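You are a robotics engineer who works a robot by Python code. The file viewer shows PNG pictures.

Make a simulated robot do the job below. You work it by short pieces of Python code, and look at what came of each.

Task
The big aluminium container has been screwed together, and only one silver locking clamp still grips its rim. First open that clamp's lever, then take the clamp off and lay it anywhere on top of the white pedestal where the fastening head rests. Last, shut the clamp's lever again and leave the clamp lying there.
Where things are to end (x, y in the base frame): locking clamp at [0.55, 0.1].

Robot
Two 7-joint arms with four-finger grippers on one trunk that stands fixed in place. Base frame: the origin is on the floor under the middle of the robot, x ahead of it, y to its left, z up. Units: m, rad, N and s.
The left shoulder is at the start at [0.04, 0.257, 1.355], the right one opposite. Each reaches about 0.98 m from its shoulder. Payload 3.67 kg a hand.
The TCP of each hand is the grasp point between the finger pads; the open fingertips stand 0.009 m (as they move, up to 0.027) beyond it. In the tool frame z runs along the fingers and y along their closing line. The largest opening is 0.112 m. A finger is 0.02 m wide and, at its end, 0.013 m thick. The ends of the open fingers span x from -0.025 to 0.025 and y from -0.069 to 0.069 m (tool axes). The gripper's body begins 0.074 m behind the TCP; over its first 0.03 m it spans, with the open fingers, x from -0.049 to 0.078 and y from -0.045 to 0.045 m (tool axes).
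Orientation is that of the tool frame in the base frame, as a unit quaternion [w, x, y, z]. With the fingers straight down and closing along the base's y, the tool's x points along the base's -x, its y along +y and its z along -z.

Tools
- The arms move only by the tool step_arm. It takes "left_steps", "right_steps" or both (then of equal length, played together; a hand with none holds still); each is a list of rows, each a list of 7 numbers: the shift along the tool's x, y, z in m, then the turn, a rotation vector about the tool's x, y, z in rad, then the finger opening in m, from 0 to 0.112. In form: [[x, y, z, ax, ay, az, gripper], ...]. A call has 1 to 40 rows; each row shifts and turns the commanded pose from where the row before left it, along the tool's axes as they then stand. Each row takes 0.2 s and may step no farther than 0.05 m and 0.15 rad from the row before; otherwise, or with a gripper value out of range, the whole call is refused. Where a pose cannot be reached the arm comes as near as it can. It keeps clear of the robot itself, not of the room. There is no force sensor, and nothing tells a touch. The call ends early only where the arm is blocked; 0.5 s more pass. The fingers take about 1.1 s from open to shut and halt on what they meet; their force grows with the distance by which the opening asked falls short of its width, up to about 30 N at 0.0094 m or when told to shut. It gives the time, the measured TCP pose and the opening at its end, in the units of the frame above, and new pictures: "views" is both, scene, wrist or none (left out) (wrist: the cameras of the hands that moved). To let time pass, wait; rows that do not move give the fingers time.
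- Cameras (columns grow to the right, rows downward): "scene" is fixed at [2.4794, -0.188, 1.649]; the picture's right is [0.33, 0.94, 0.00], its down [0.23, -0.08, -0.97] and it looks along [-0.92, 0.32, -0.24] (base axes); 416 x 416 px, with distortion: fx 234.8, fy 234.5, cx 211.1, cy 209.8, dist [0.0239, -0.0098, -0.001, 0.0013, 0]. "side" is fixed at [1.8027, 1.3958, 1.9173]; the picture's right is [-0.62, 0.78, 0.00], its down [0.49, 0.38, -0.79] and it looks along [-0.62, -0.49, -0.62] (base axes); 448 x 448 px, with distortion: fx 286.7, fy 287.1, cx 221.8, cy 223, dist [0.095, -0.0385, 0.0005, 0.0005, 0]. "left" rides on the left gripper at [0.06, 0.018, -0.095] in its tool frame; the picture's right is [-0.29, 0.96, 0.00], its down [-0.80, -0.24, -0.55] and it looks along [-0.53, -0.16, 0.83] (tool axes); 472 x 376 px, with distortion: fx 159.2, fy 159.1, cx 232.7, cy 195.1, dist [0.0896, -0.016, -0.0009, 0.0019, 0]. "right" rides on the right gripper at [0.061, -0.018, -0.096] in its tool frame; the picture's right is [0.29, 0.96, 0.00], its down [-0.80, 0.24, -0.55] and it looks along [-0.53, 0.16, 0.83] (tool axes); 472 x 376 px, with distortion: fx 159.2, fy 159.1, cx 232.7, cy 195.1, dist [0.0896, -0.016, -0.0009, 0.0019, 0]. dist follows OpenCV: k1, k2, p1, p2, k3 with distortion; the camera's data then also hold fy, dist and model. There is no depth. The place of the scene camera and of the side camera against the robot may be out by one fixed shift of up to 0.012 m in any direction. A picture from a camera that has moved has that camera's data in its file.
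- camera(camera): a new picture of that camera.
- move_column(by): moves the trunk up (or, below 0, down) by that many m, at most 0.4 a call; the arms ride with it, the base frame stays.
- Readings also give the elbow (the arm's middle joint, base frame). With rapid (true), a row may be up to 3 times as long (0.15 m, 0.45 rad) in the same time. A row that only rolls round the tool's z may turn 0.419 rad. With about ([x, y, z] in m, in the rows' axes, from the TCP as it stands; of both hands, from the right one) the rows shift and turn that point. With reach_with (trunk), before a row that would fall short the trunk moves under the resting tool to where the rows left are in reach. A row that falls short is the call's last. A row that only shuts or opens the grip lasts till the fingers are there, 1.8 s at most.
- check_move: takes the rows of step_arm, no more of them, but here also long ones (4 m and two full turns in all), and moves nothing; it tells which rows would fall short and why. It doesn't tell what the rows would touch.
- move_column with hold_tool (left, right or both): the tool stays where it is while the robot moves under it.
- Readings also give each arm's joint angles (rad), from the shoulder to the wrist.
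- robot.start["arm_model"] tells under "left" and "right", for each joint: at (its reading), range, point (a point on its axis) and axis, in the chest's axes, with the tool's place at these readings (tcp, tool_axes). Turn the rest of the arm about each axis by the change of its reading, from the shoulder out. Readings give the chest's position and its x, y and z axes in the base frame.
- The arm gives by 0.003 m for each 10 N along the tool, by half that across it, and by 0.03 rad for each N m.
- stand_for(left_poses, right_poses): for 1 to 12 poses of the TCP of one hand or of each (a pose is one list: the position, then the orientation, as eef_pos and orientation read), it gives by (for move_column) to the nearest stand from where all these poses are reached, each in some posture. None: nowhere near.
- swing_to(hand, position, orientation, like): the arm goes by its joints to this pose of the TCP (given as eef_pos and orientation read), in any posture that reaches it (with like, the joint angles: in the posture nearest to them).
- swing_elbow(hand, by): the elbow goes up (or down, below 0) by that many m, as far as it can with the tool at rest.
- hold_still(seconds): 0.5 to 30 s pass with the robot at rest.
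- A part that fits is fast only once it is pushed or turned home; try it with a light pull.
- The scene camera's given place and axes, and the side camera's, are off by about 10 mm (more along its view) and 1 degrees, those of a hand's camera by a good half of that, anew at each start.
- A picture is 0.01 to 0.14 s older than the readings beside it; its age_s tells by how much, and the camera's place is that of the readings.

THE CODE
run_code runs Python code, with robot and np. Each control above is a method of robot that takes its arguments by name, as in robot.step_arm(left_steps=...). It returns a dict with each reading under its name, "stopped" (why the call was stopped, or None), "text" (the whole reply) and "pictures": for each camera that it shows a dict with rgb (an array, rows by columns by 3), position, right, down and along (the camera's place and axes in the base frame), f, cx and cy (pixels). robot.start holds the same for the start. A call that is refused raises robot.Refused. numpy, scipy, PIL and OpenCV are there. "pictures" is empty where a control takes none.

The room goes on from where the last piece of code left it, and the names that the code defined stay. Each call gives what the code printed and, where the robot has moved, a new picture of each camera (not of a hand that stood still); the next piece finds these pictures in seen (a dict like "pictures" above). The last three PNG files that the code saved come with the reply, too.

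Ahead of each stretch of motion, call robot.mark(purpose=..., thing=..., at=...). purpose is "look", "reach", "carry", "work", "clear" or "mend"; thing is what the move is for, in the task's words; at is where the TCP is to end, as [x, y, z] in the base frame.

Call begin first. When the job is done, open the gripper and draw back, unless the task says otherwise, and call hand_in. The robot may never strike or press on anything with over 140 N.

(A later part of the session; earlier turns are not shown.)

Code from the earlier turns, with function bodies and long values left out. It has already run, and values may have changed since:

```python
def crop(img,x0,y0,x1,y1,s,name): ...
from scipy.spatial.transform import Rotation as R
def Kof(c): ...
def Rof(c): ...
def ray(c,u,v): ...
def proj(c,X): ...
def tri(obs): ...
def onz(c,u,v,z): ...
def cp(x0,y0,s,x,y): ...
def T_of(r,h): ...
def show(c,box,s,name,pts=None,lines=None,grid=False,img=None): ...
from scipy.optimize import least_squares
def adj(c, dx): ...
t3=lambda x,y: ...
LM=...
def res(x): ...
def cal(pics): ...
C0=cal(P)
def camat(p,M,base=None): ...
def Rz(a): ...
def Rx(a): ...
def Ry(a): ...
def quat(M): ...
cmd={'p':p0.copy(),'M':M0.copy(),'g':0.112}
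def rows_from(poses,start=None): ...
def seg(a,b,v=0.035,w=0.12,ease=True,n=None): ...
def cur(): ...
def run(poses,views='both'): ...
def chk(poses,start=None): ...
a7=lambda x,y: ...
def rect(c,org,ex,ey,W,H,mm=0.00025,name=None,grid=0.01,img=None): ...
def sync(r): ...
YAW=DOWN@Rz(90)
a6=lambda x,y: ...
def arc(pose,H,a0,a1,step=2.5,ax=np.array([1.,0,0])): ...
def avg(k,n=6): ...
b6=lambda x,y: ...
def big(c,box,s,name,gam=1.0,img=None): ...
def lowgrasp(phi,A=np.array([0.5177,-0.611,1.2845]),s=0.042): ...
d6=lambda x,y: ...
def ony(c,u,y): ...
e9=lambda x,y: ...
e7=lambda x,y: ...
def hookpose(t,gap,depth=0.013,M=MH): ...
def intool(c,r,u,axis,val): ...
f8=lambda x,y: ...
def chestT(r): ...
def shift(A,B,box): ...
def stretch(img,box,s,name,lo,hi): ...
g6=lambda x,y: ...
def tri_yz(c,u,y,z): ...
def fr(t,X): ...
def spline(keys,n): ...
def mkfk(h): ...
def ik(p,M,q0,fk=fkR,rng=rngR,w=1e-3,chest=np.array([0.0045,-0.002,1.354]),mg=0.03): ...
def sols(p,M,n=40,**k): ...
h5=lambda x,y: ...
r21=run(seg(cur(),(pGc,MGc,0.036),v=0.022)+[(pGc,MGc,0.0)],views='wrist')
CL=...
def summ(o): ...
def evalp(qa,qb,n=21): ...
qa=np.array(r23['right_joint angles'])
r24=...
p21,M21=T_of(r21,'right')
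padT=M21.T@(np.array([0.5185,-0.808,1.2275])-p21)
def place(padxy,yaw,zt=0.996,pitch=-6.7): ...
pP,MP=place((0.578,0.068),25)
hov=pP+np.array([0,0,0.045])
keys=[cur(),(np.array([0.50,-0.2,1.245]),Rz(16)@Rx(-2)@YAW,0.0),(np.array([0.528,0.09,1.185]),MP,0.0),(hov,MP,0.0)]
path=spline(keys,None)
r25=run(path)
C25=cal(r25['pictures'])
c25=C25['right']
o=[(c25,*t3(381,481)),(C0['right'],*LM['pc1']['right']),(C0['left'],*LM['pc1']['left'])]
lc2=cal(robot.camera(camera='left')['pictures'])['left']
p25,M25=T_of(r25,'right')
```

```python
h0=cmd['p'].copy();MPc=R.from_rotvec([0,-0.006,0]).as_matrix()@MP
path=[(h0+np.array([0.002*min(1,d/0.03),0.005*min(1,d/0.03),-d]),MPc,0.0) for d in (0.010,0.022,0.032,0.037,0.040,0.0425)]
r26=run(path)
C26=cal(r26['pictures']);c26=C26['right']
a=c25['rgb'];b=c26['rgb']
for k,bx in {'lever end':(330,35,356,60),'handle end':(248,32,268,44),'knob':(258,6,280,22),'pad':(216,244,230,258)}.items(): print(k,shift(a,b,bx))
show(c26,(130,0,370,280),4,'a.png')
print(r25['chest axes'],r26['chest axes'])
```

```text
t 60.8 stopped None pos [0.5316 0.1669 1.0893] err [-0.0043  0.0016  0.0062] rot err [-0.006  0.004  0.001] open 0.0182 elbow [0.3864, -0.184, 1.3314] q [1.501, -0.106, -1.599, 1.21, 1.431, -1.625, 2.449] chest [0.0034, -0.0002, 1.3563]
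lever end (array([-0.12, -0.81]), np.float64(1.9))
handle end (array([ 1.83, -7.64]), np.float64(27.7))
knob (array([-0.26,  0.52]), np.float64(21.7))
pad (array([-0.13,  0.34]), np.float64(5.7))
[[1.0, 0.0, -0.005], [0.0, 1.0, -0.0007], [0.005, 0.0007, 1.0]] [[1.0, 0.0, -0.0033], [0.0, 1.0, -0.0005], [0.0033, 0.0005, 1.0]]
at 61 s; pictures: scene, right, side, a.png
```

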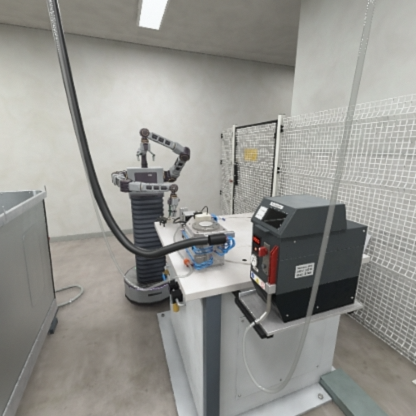

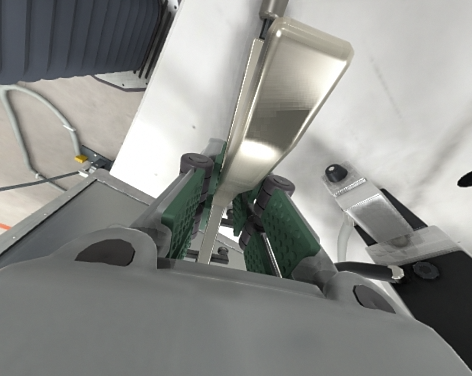

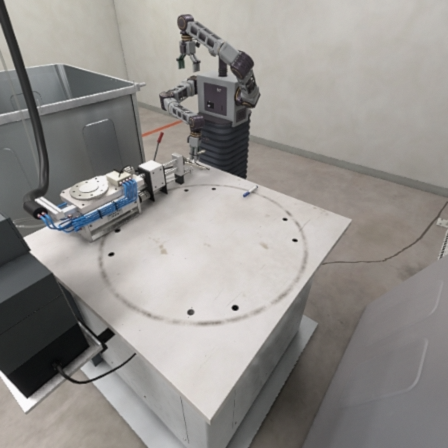

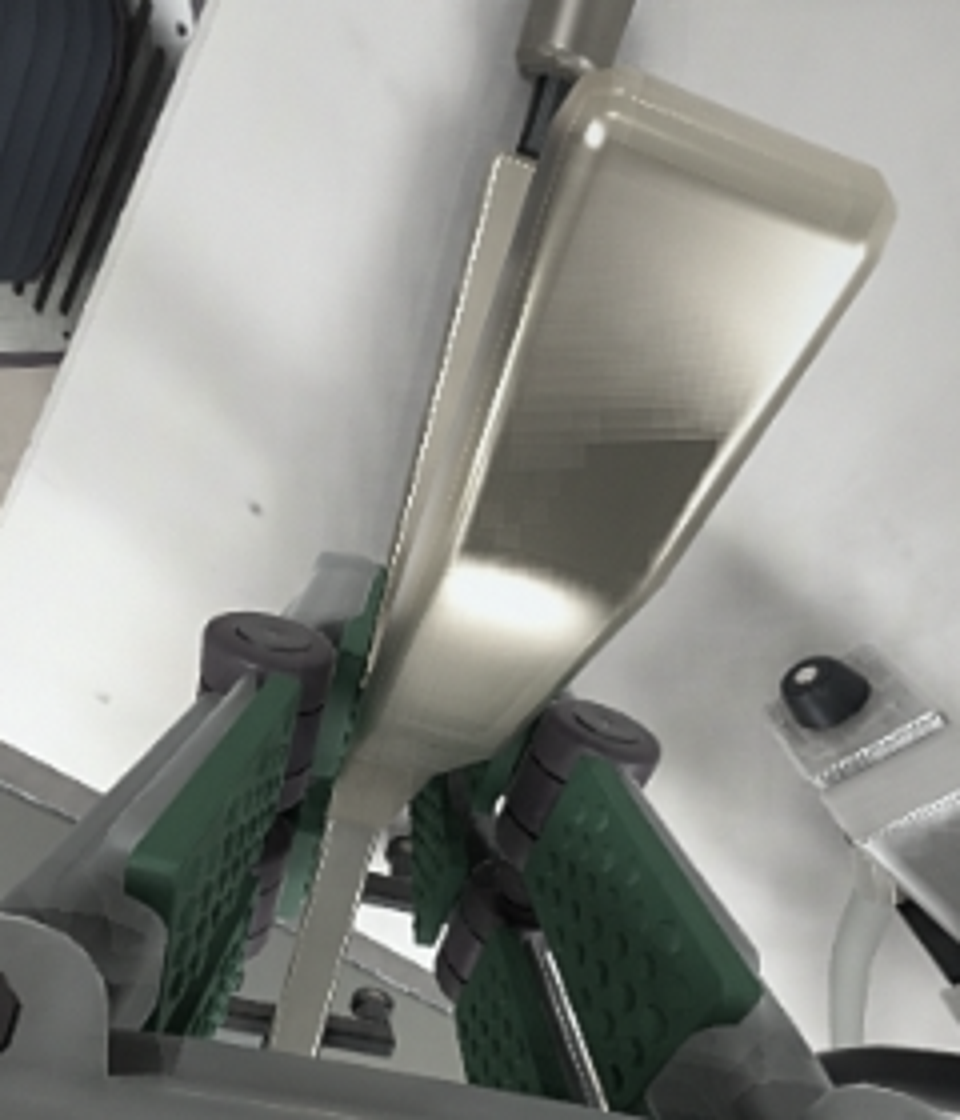

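```python
pr=cmd['p']+np.array([-0.001,0.001,0.0065]);Mr=cmd['M']
robot.mark(purpose='clear',thing="locking clamp",at=list(pr+np.array([0,0,0.04])))
r27=run([(pr,Mr,0.0),(pr,Mr,0.042),(pr+np.array([0,0,0.012]),Mr,0.042),(pr+Mr@np.array([0.004,0,-0.036]),Mr,0.042)])
C27=cal(r27['pictures']);c27=C27['right']
p26,M26=T_of(r26,'right')
CLw=p26+CL@M26.T
show(c27,(130,0,370,280),4,'a.png',CLw)
```

```text
t 62.3 stopped None pos [0.5269 0.1743 1.121 ] err [-0.0043  0.0005 -0.0039] rot err [-0.002  0.01  -0.001] open 0.0415 elbow [0.3847, -0.1839, 1.3446] q [1.532, -0.115, -1.552, 1.218, 1.452, -1.672, 2.459] chest [0.0053, 0.0024, 1.355]
at 62 s; pictures: scene, right, side, a.png
```

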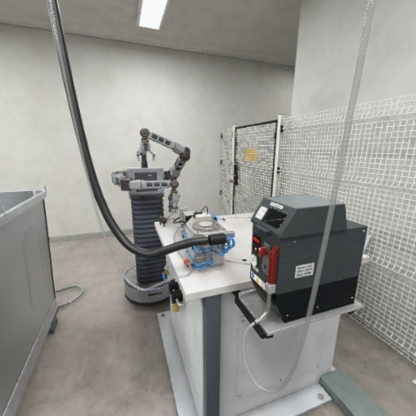

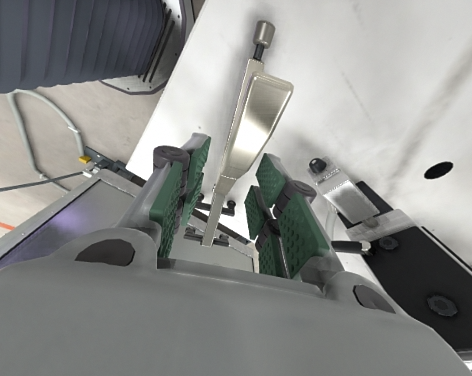

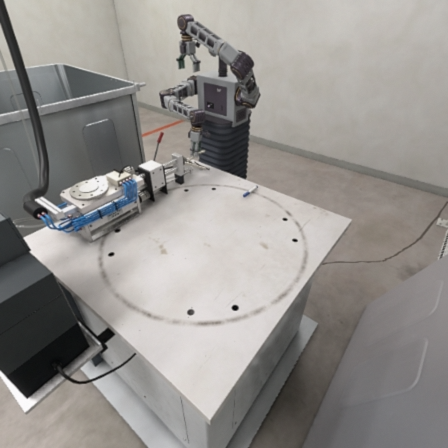

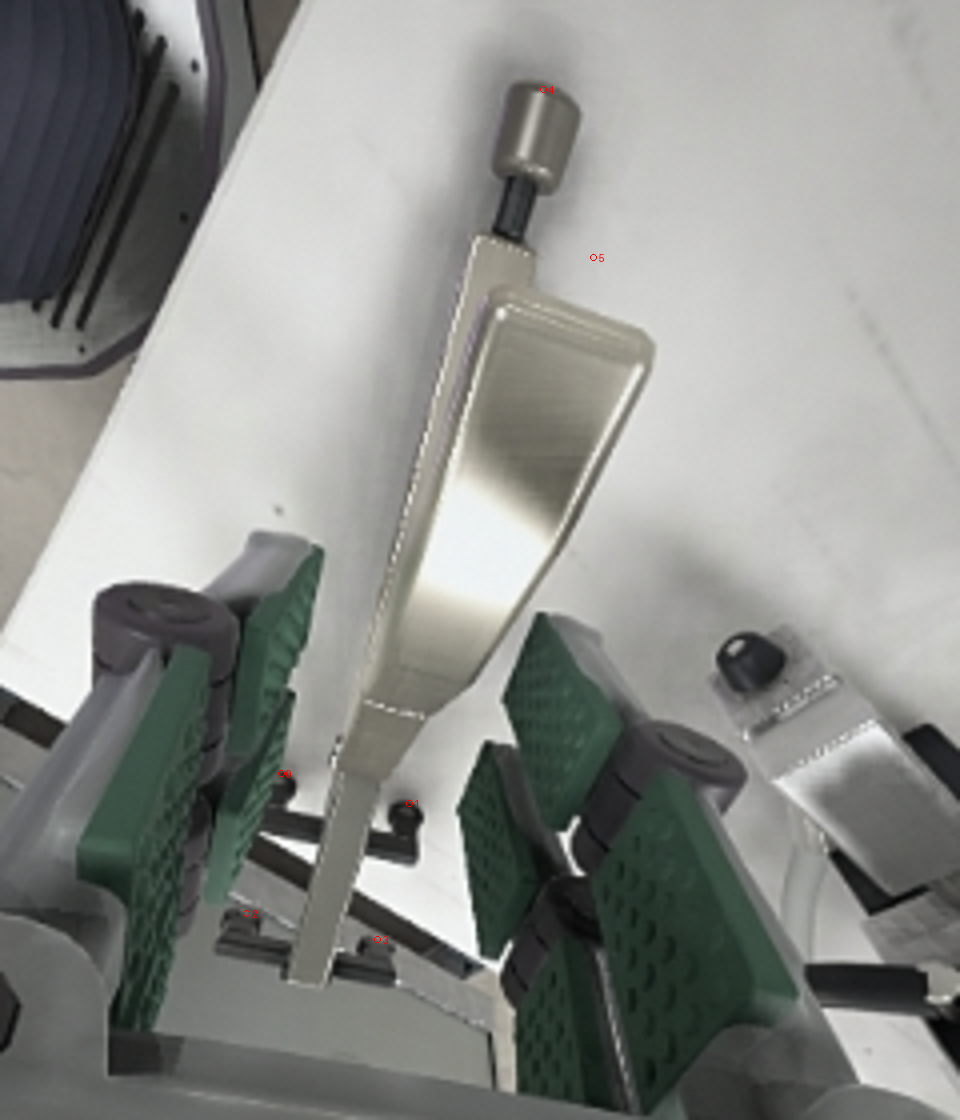

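```python
k4=lambda x,y:cp(130,0,4,x,y)
# clamp model in its original (shut, on-rim) coordinates
RV1=np.array([0.5183,-0.770,1.289])
def lev(sv,loc):
    return RV1+Rx(-22*sv)@np.array([0,0.017,0.017])+Rx(46.3*sv)@(np.array(loc)-np.array([0.5183,-0.753,1.306]))
mp=np.array([[0.5108,-0.628,1.2815],[0.5258,-0.628,1.2815],[0.5460,-0.8055,1.2535],lev(1,[0.5093,-0.613,1.2905]),lev(1,[0.5273,-0.613,1.2905]),lev(1,[0.5098,-0.697,1.3075]),lev(1,[0.5268,-0.697,1.3075]),[0.5183,-0.612,1.2733]])
ob27=np.array([k4(*u) for u in [(474,235),(535,250),(406,817),(490,287),(657,340),(364,701),(425,716),(535,135)]])
Q0=Rz(25)@Rx(-5.2);c0=np.array([0.5183,-0.8055,1.2465]);t0=np.array([0.574,0.073,0.998])
def W(t,X): return (np.atleast_2d(X)-c0)@(R.from_rotvec(t[3:]).as_matrix()@Q0).T+t0+t[:3]
ob26=np.array([k4(*u) for u in [(497,155),(612,65),(893,185)]])
def rf(t): return np.r_[(proj(c27,W(t,mp))-ob27).ravel(),0.3*(proj(c26,W(t,mp[[0,3,4]]))-ob26).ravel(),t[3:5]/0.02]
sf=least_squares(rf,np.zeros(6),x_scale=0.01);tf=sf.x;print(tf.round(4),sf.fun.round(1))
print('pad bottom',W(tf,c0).round(4),'knob bottom',W(tf,[0.5183,-0.6055,1.2653]).round(4))
for sv in (1,.75,.5,.25,0): print(sv,W(tf,lev(sv,[0.5183,-0.613,1.2925])).round(4),W(tf,lev(sv,[0.5183,-0.628,1.3005])).round(4),W(tf,lev(sv,[0.5183,-0.66,1.310])).round(4))
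show(c27,(130,0,370,280),4,'a.png',W(tf,mp))
```

```text
[-0.0004  0.0011  0.0078  0.0053  0.0106  0.002 ] [-0.3 -1.6  1.   1.1  0.2 -0.4  0.  -2.   3.   1.  -1.1 -1.2  2.2 -0.2 -1.   1.5 -1.  -0.7 -5.   0.4  0.2  2.1  0.3  0.5]
pad bottom [[0.5736 0.0741 1.0058]] knob bottom [[0.4884 0.256  1.0082]]
1 [[0.5001 0.2332 1.1357]] [[0.5071 0.2182 1.1317]] [[0.5198 0.1908 1.1176]]
0.75 [[0.4942 0.2454 1.1134]] [[0.5014 0.23   1.1128]] [[0.5151 0.2006 1.105 ]]
0.5 [[0.4906 0.2526 1.0886]] [[0.4977 0.2374 1.0914]] [[0.5119 0.2072 1.0903]]
0.25 [[0.4894 0.2546 1.0624]] [[0.4962 0.2403 1.0685]] [[0.5102 0.2105 1.0741]]
0 [[0.4908 0.2513 1.036 ]] [[0.4969 0.2384 1.0451]] [[0.5102 0.2103 1.0572]]
at 62 s; pictures: a.png
```

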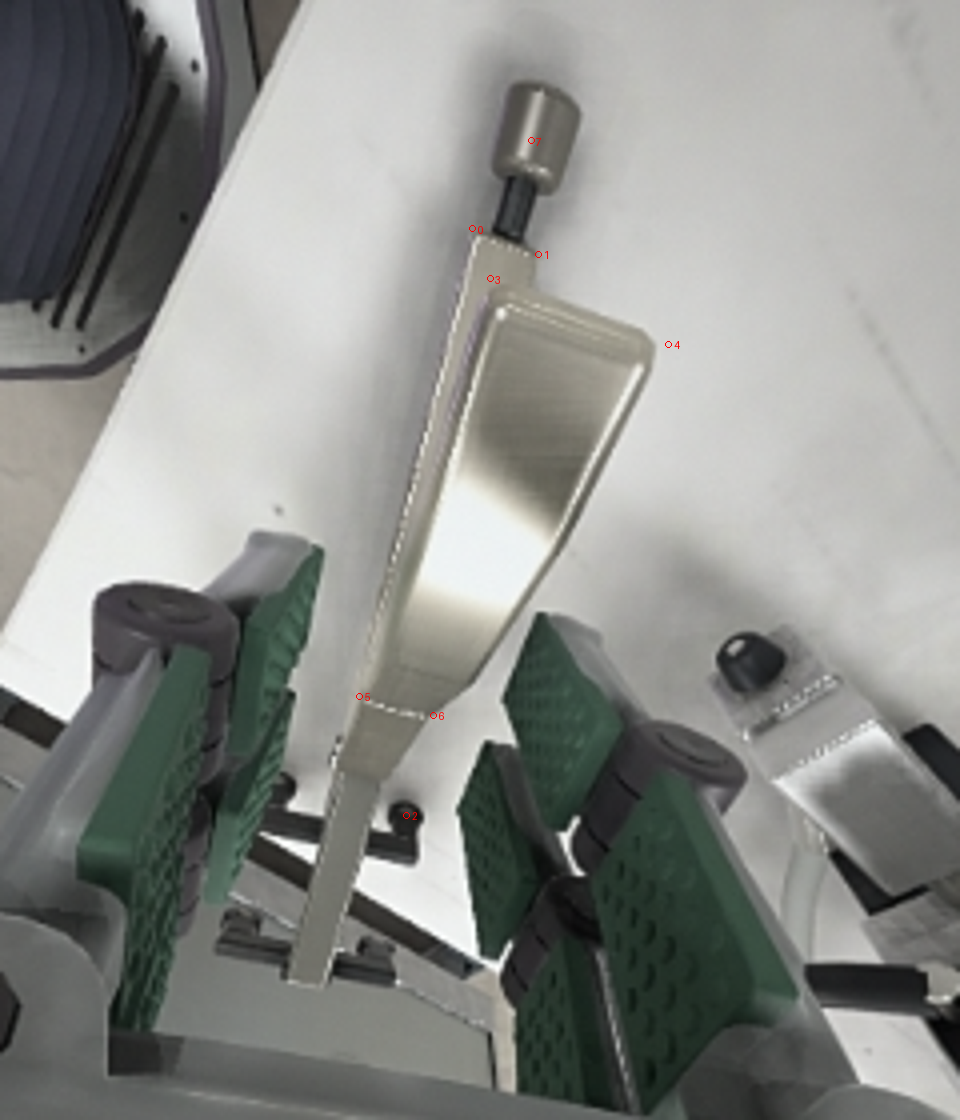

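```python
tf2=tf.copy();tf2[2]-=0.0045
MPr=Rz(25.1)@Rx(-8)@YAW
def presspose(sv,M=MPr):
    e=W(tf2,lev(sv,[0.5183,-0.613,1.2925]))[0];f=W(tf2,lev(sv,[0.5183,-0.628,1.3005]))[0]
    a=e-M@np.array([-0.010,0,0.026]);b=f-M@np.array([-0.025,0,0.026])
    # the face rests on whichever point is higher
    dz=min(0,(b-a)@M[:,2]);return a+M[:,2]*dz
off=T_of(r27,'right')[0]-cmd['p'];Mo=R.from_matrix(T_of(r27,'right')[1]@cmd['M'].T).as_rotvec()
MPrc=R.from_rotvec(-Mo*0.8).as_matrix()@MPr
pp=presspose(1)+np.array([0,0,0.010]);print(pp,off,[presspose(s_).round(4) for s_ in (1,.75,.5,.25,0)])
robot.mark(purpose='reach',thing="locking clamp's lever",at=list(pp))
keys=[cur(),(cmd['p']+np.array([-0.011,0.024,0.036]),MPrc,0.036),(pp-off,MPrc,0.024)]
path=spline(keys,5)+[(pp-off,MPrc,0.0)]
chk(path+[(presspose(0)-off-np.array([0,0,0.03]),MPrc,0)])
r28=run(path)
C28=cal(r28['pictures']);c28=C28['right']
show(c28,(140,70,340,280),6,'a.png',W(tf2,mp))
```

```text
[0.49434877 0.24545497 1.16557172] [-0.00425271  0.00053809 -0.0038882 ] [array([0.4943, 0.2455, 1.1556]), array([0.4885, 0.2576, 1.1332]), array([0.4848, 0.2649, 1.1089]), array([0.4835, 0.2674, 1.0861]), array([0.4846, 0.2645, 1.0629])]
every row is in reach
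t 64.4 stopped None pos [0.495  0.2436 1.1661] err [-0.0036 -0.0013 -0.0034] rot err [0.004 0.007 0.003] open 0.0 elbow [0.362, -0.1117, 1.3685] q [1.59, -0.321, -1.508, 1.044, 1.47, -1.733, 2.485] chest [0.0063, 0.0012, 1.3577]
at 64 s; pictures: scene, right, side, a.png
```

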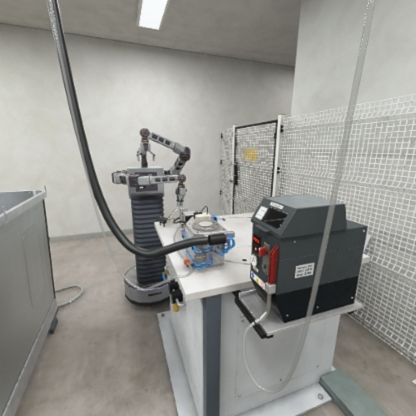

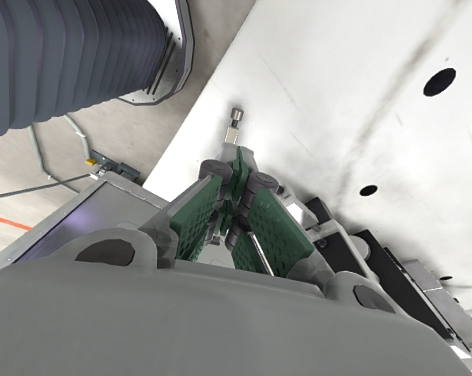

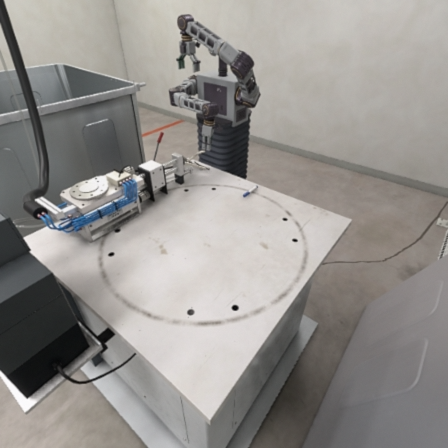

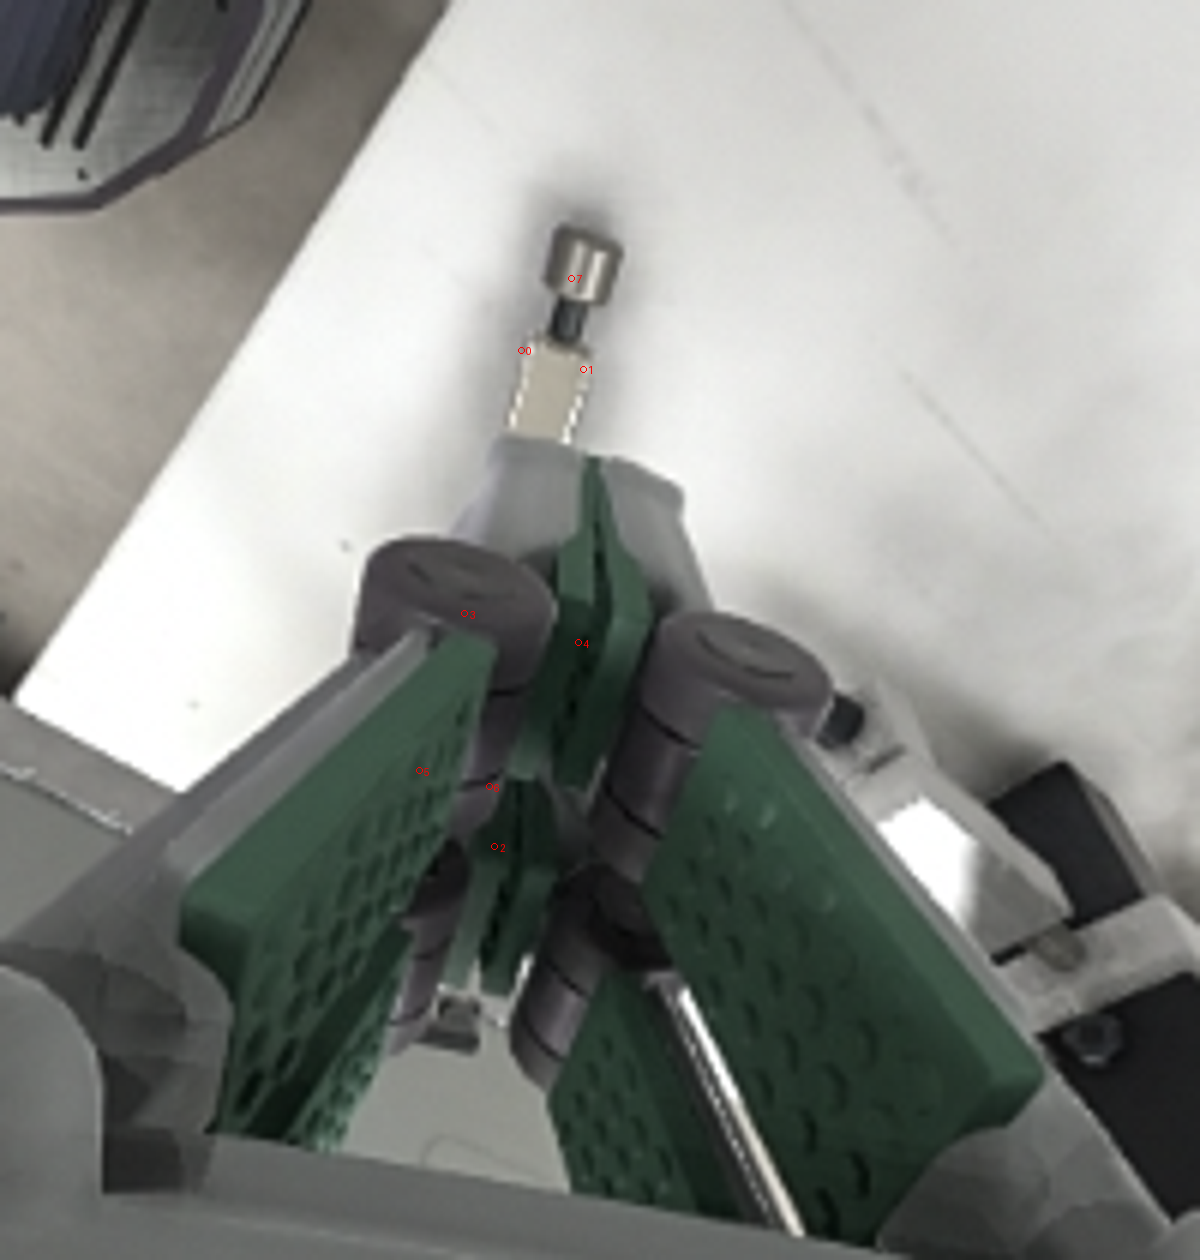

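```python
off=T_of(r28,'right')[0]-cmd['p']
adjp=MPr@np.array([0.002,0.0013,0]);adjp[2]=0
pc_=lambda sv:presspose(sv)+adjp-off
path=[(pc_(1)+np.array([0,0,0.004]),MPrc,0.0)]+[(pc_(sv),MPrc,0.0) for sv in (0.99,0.92,0.84)]
robot.mark(purpose='work',thing="locking clamp's lever",at=list(presspose(0)+adjp))
r29=run(path)
C29=cal(r29['pictures']);c29=C29['right']
print('lag',(T_of(r29,'right')[0]-cmd['p']-off).round(4),r28['chest axes'],r29['chest axes'])
show(c29,(140,70,340,280),6,'a.png',W(tf2,mp))
show(C0['side'],(175,130,235,185),18,'b.png',img=avg('side'))
```

```text
t 65.5 stopped None pos [0.4905 0.2593 1.144 ] err [-0.0038  0.0019 -0.001 ] rot err [0.003 0.006 0.003] open 0.0 elbow [0.3584, -0.0991, 1.3556] q [1.555, -0.363, -1.532, 1.0, 1.443, -1.705, 2.485] chest [0.0064, 0.0013, 1.3577]
lag [-0.0002  0.0032  0.0024] [[1.0, 0.0, -0.0044], [-0.0001, 1.0, -0.0015], [0.0044, 0.0015, 1.0]] [[1.0, 0.0, -0.0044], [0.0, 1.0, -0.0015], [0.0044, 0.0015, 1.0]]
at 66 s; pictures: scene, right, side, a.png, b.png
```

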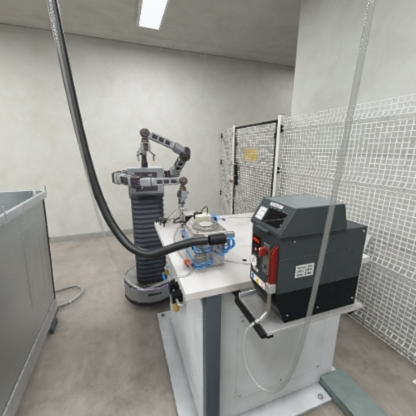

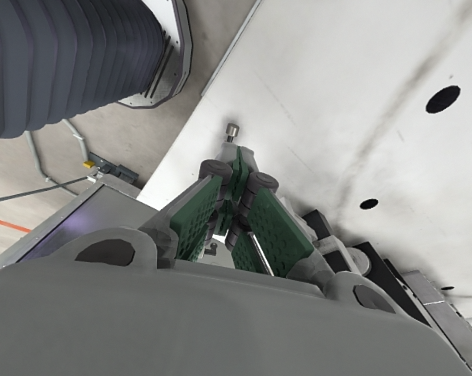

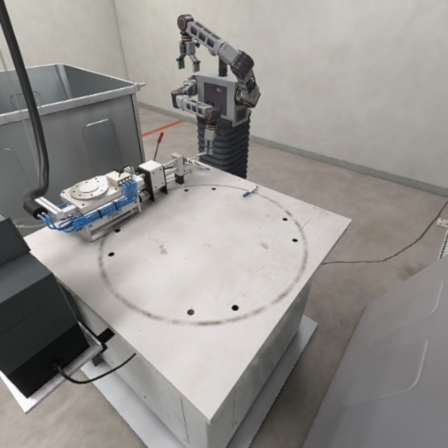

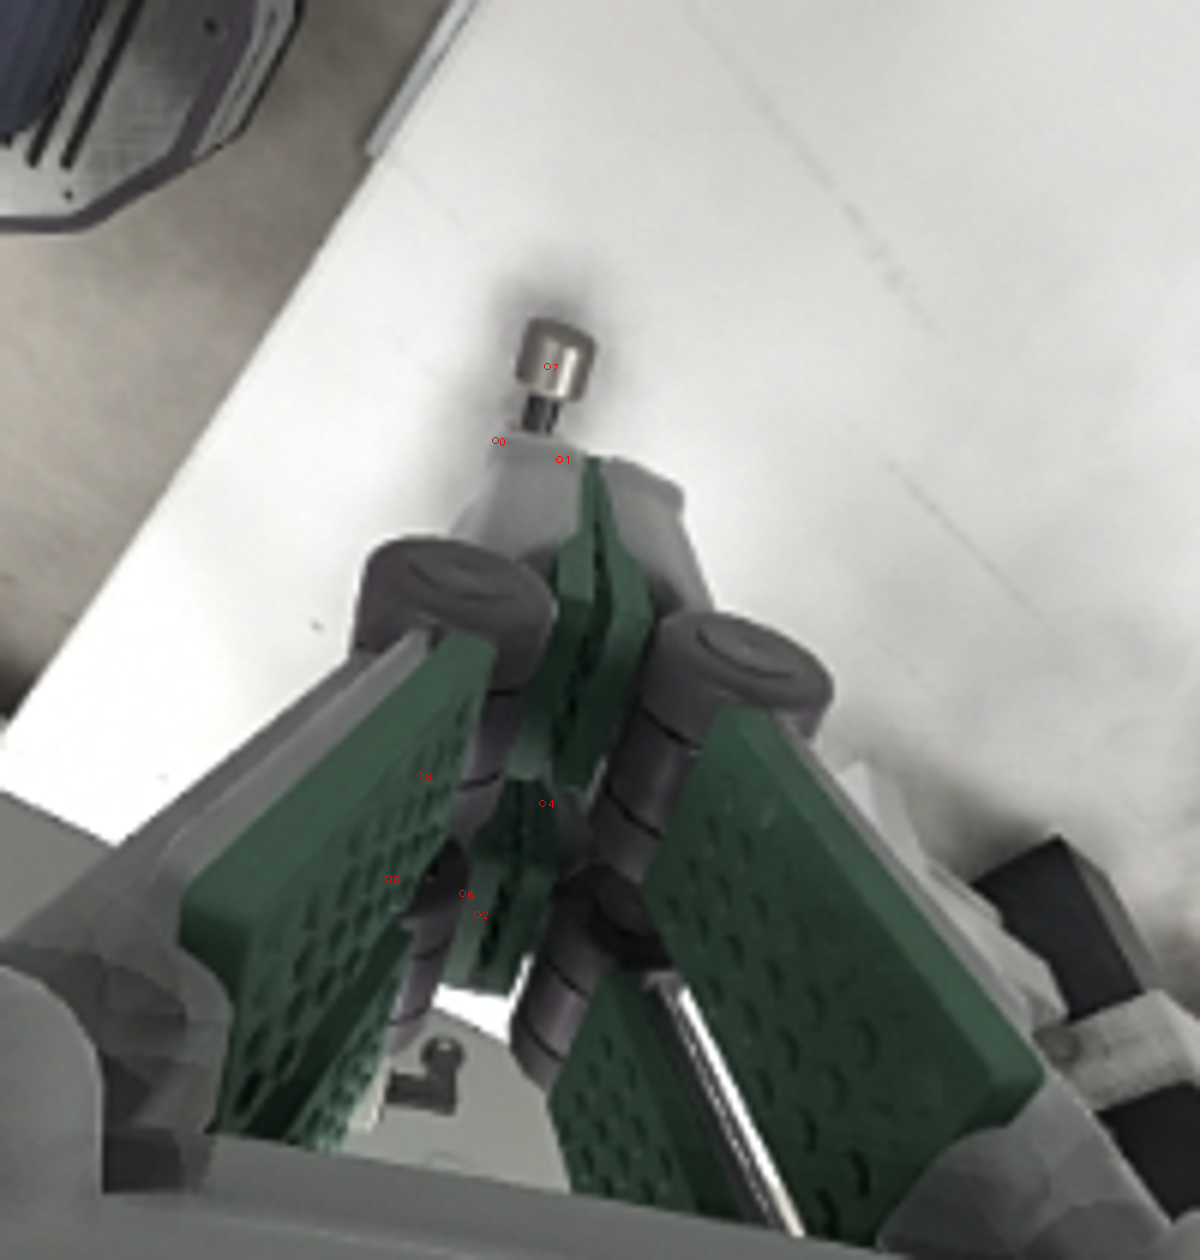

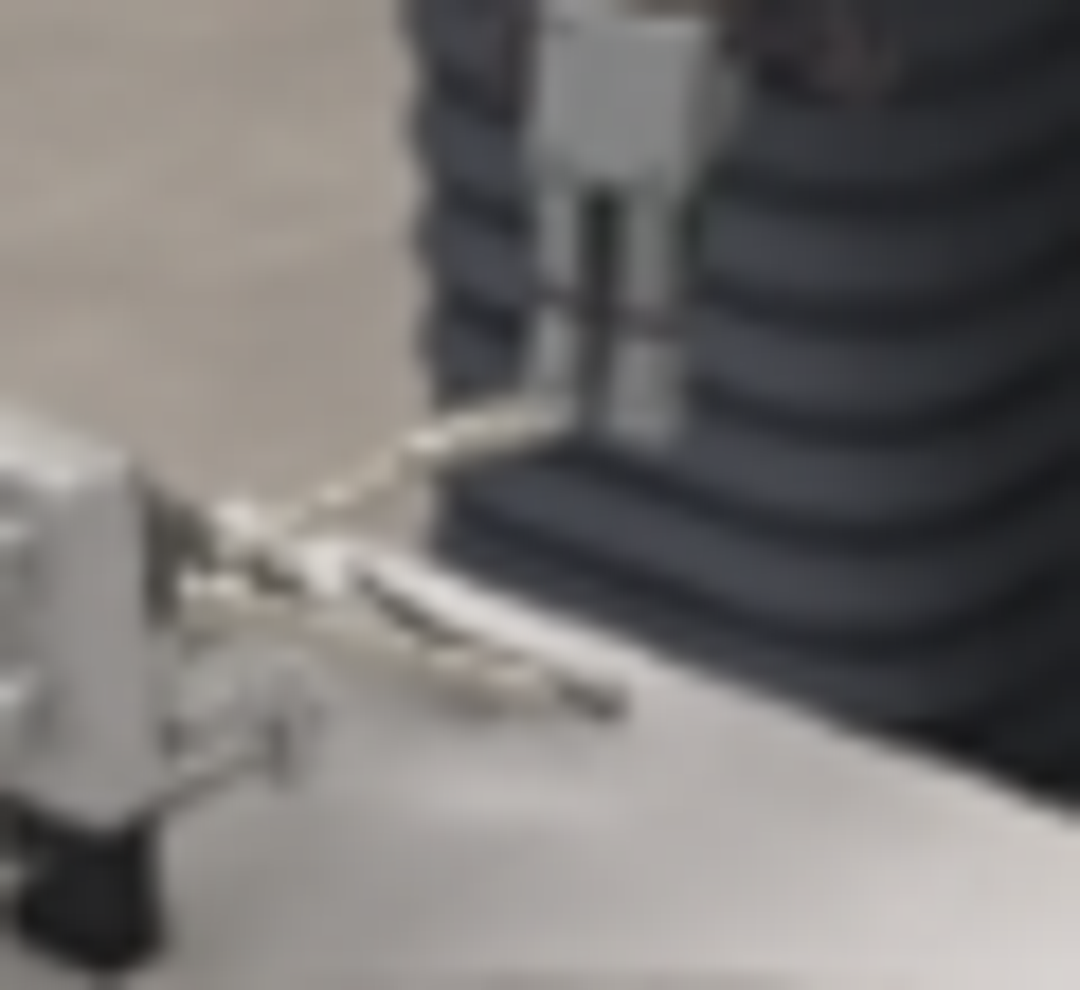

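```python
fw=Rz(25)@np.array([0,-1,0])
svs=[0.74,0.60,0.46,0.33,0.22,0.13,0.06]
path=[(pc_(sv)+fw*0.005*min(1,(i+1)/4),MPrc,0.0) for i,sv in enumerate(svs)]
chk(path)
r30=run(path)
C30=cal(r30['pictures']);c30=C30['right']
print('lag',(T_of(r30,'right')[0]-cmd['p']-off).round(4),r30['chest axes'])
show(c30,(140,70,340,280),6,'a.png',W(tf2,mp))
show(C0['side'],(175,130,235,185),18,'b.png',img=avg('side'),lines=[W(tf2,[lev(0,v) for v in ([0.5183,-0.757,1.312],[0.5183,-0.697,1.3075],[0.5183,-0.66,1.31],[0.5183,-0.63,1.301],[0.5183,-0.613,1.2925])])])
```

```text
every row is in reach
t 67.4 stopped None pos [0.4866 0.2638 1.0699] err [-0.0036 -0.001  -0.0019] rot err [0.002 0.008 0.   ] open 0.0 elbow [0.3524, -0.0942, 1.3175] q [1.473, -0.391, -1.628, 0.96, 1.419, -1.607, 2.487] chest [0.0048, 0.0022, 1.3526]
lag [0.     0.0003 0.0015] [[1.0, -0.0001, -0.0044], [0.0001, 1.0, -0.0014], [0.0044, 0.0014, 1.0]]
at 67 s; pictures: scene, right, side, a.png, b.png
```

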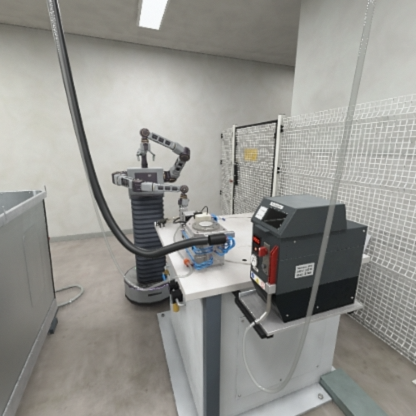

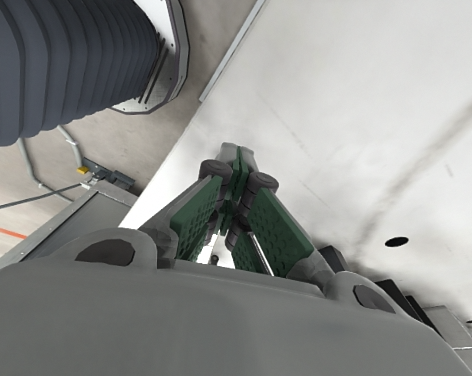

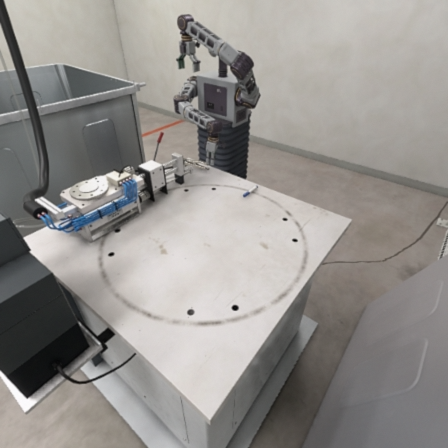

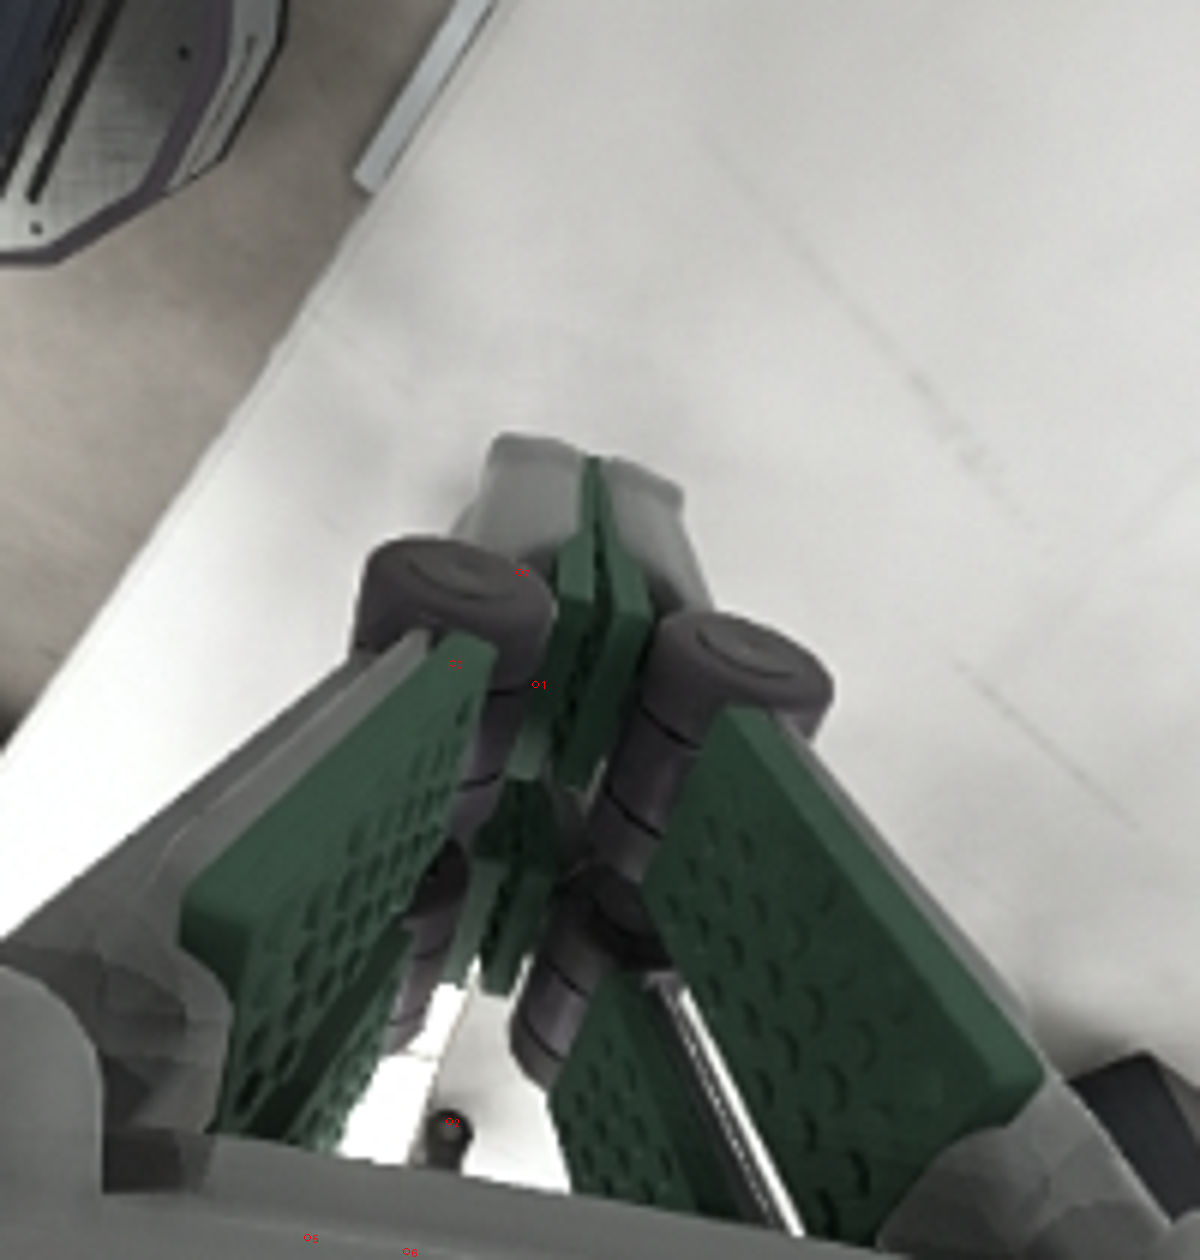

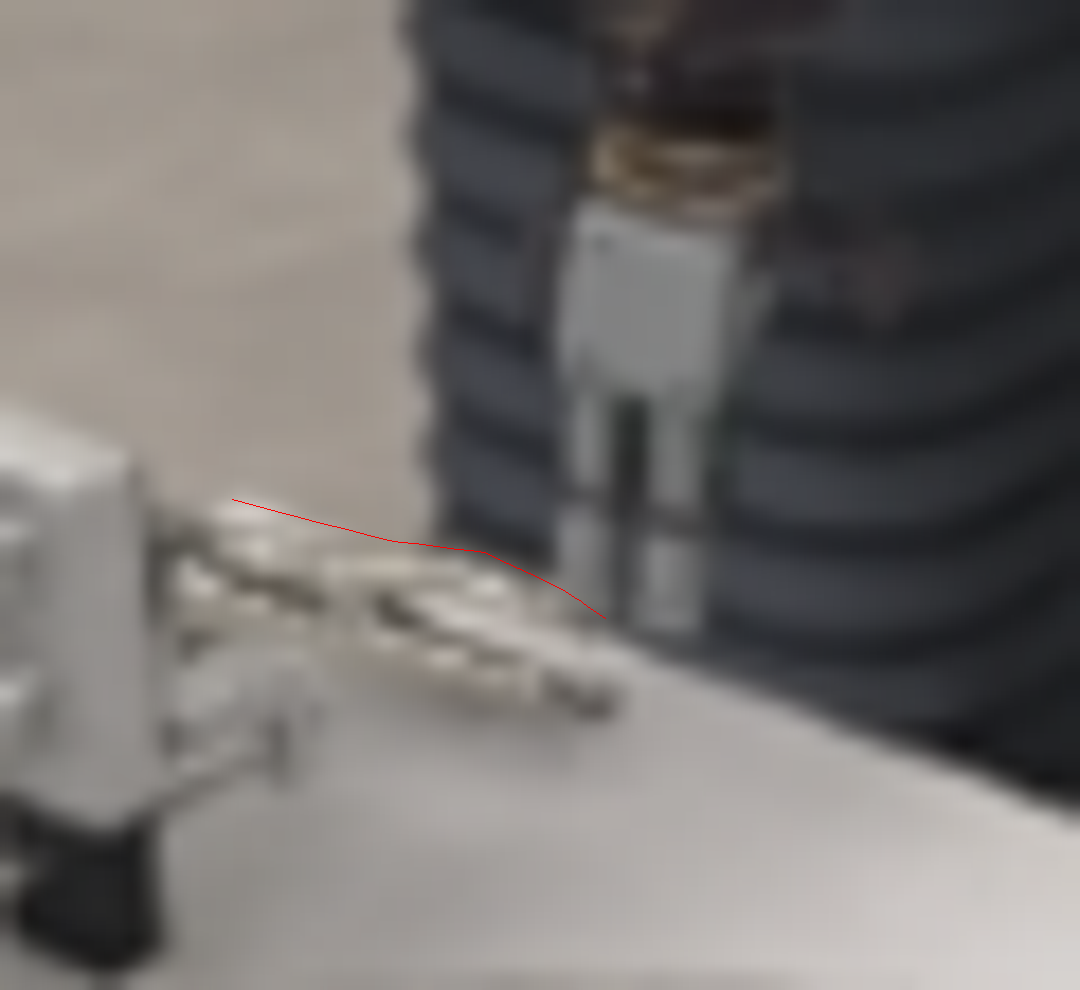

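```python
s0=cmd['p'].copy()
path=[(s0+np.array([0,0,-d])+fw*0.15*d,MPrc,0.0) for d in (0.005,0.009,0.012,0.015)]
r31=run(path)
C31=cal(r31['pictures']);c31=C31['right']
print('lag',(T_of(r31,'right')[0]-cmd['p']-off).round(4),r31['chest axes'])
show(C0['side'],(175,130,235,185),18,'b.png',img=avg('side'))
```

```text
t 68.4 stopped None pos [0.4861 0.2634 1.0607] err [-0.005   0.0007  0.0039] rot err [-0.001  0.003  0.003] open 0.0 elbow [0.35, -0.0878, 1.3141] q [1.457, -0.396, -1.639, 0.949, 1.405, -1.597, 2.484] chest [0.0034, 0.0023, 1.3533]
lag [-0.0014  0.002   0.0073] [[1.0, 0.0001, -0.0031], [-0.0001, 1.0, -0.0012], [0.0031, 0.0012, 1.0]]
at 68 s; pictures: scene, right, side, b.png
```

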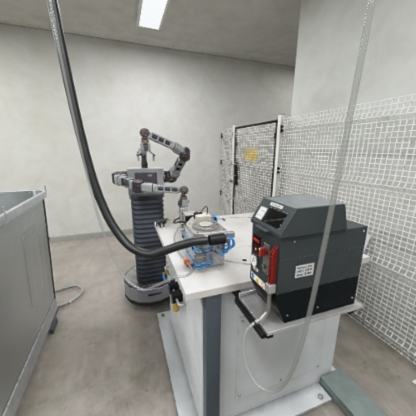

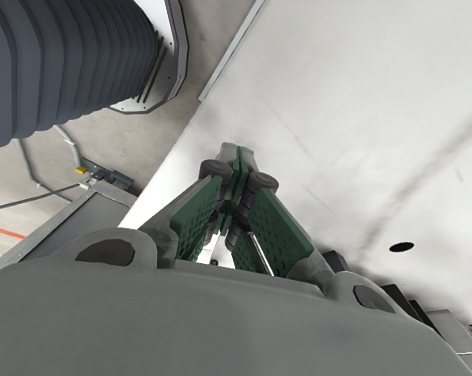

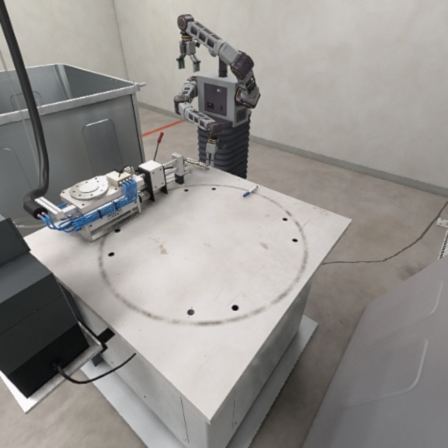

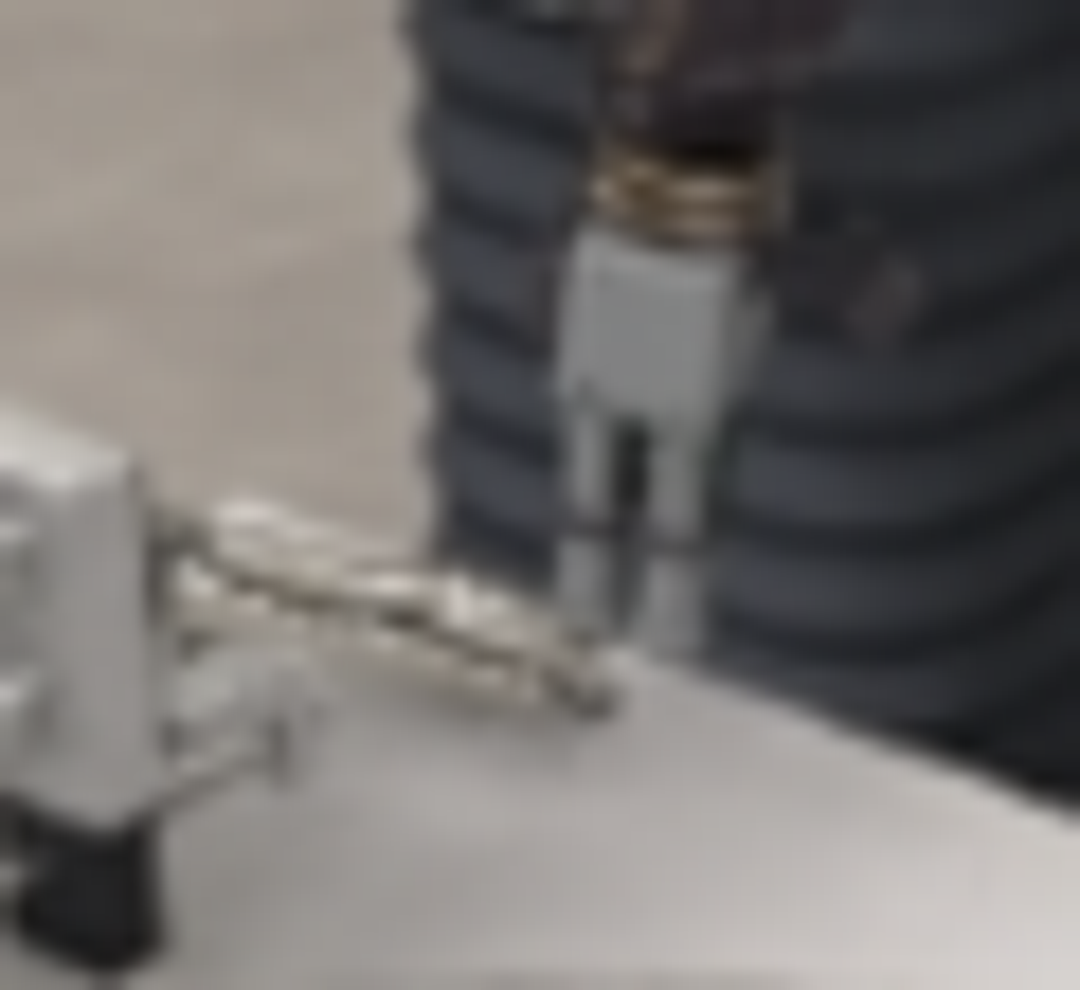

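```python
s1=cmd['p'].copy();sideL=MPr@np.array([0,-1,0])
tg=s1+np.array([0,0,0.052])+sideL*0.012+fw*0.006
robot.mark(purpose='clear',thing="locking clamp",at=list(tg+off))
path=[(s1+np.array([0,0,0.008]),MPrc,0.0),(s1+np.array([0,0,0.02]),MPrc,0.0),(s1+np.array([0,0,0.034])+sideL*0.004+fw*0.002,MPrc,0.04),(s1+np.array([0,0,0.046])+sideL*0.009+fw*0.004,MPrc,0.08),(tg,MPrc,0.112)]
r32=run(path)
C32=cal(r32['pictures']);c32=C32['right']
shut=[lev(0,v) for v in ([0.5093,-0.613,1.2925],[0.5273,-0.613,1.2925],[0.5098,-0.697,1.3075],[0.5268,-0.697,1.3075])]+[[0.5183,-0.6055,1.2733],[0.4905,-0.8055,1.2535],[0.5460,-0.8055,1.2535]]
show(c32,(150,100,330,280),7,'a.png',W(tf2,shut))
show(C0['side'],(175,130,235,185),18,'b.png',img=avg('side'))
```

```text
t 69.8 stopped None pos [0.4793 0.2513 1.1072] err [-0.0035 -0.0009 -0.0016] rot err [0.004 0.007 0.003] open 0.1118 elbow [0.3626, -0.1107, 1.339] q [1.536, -0.332, -1.59, 1.072, 1.461, -1.656, 2.532] chest [0.0057, 0.0015, 1.3493]
at 70 s; pictures: scene, right, side, a.png, b.png
```

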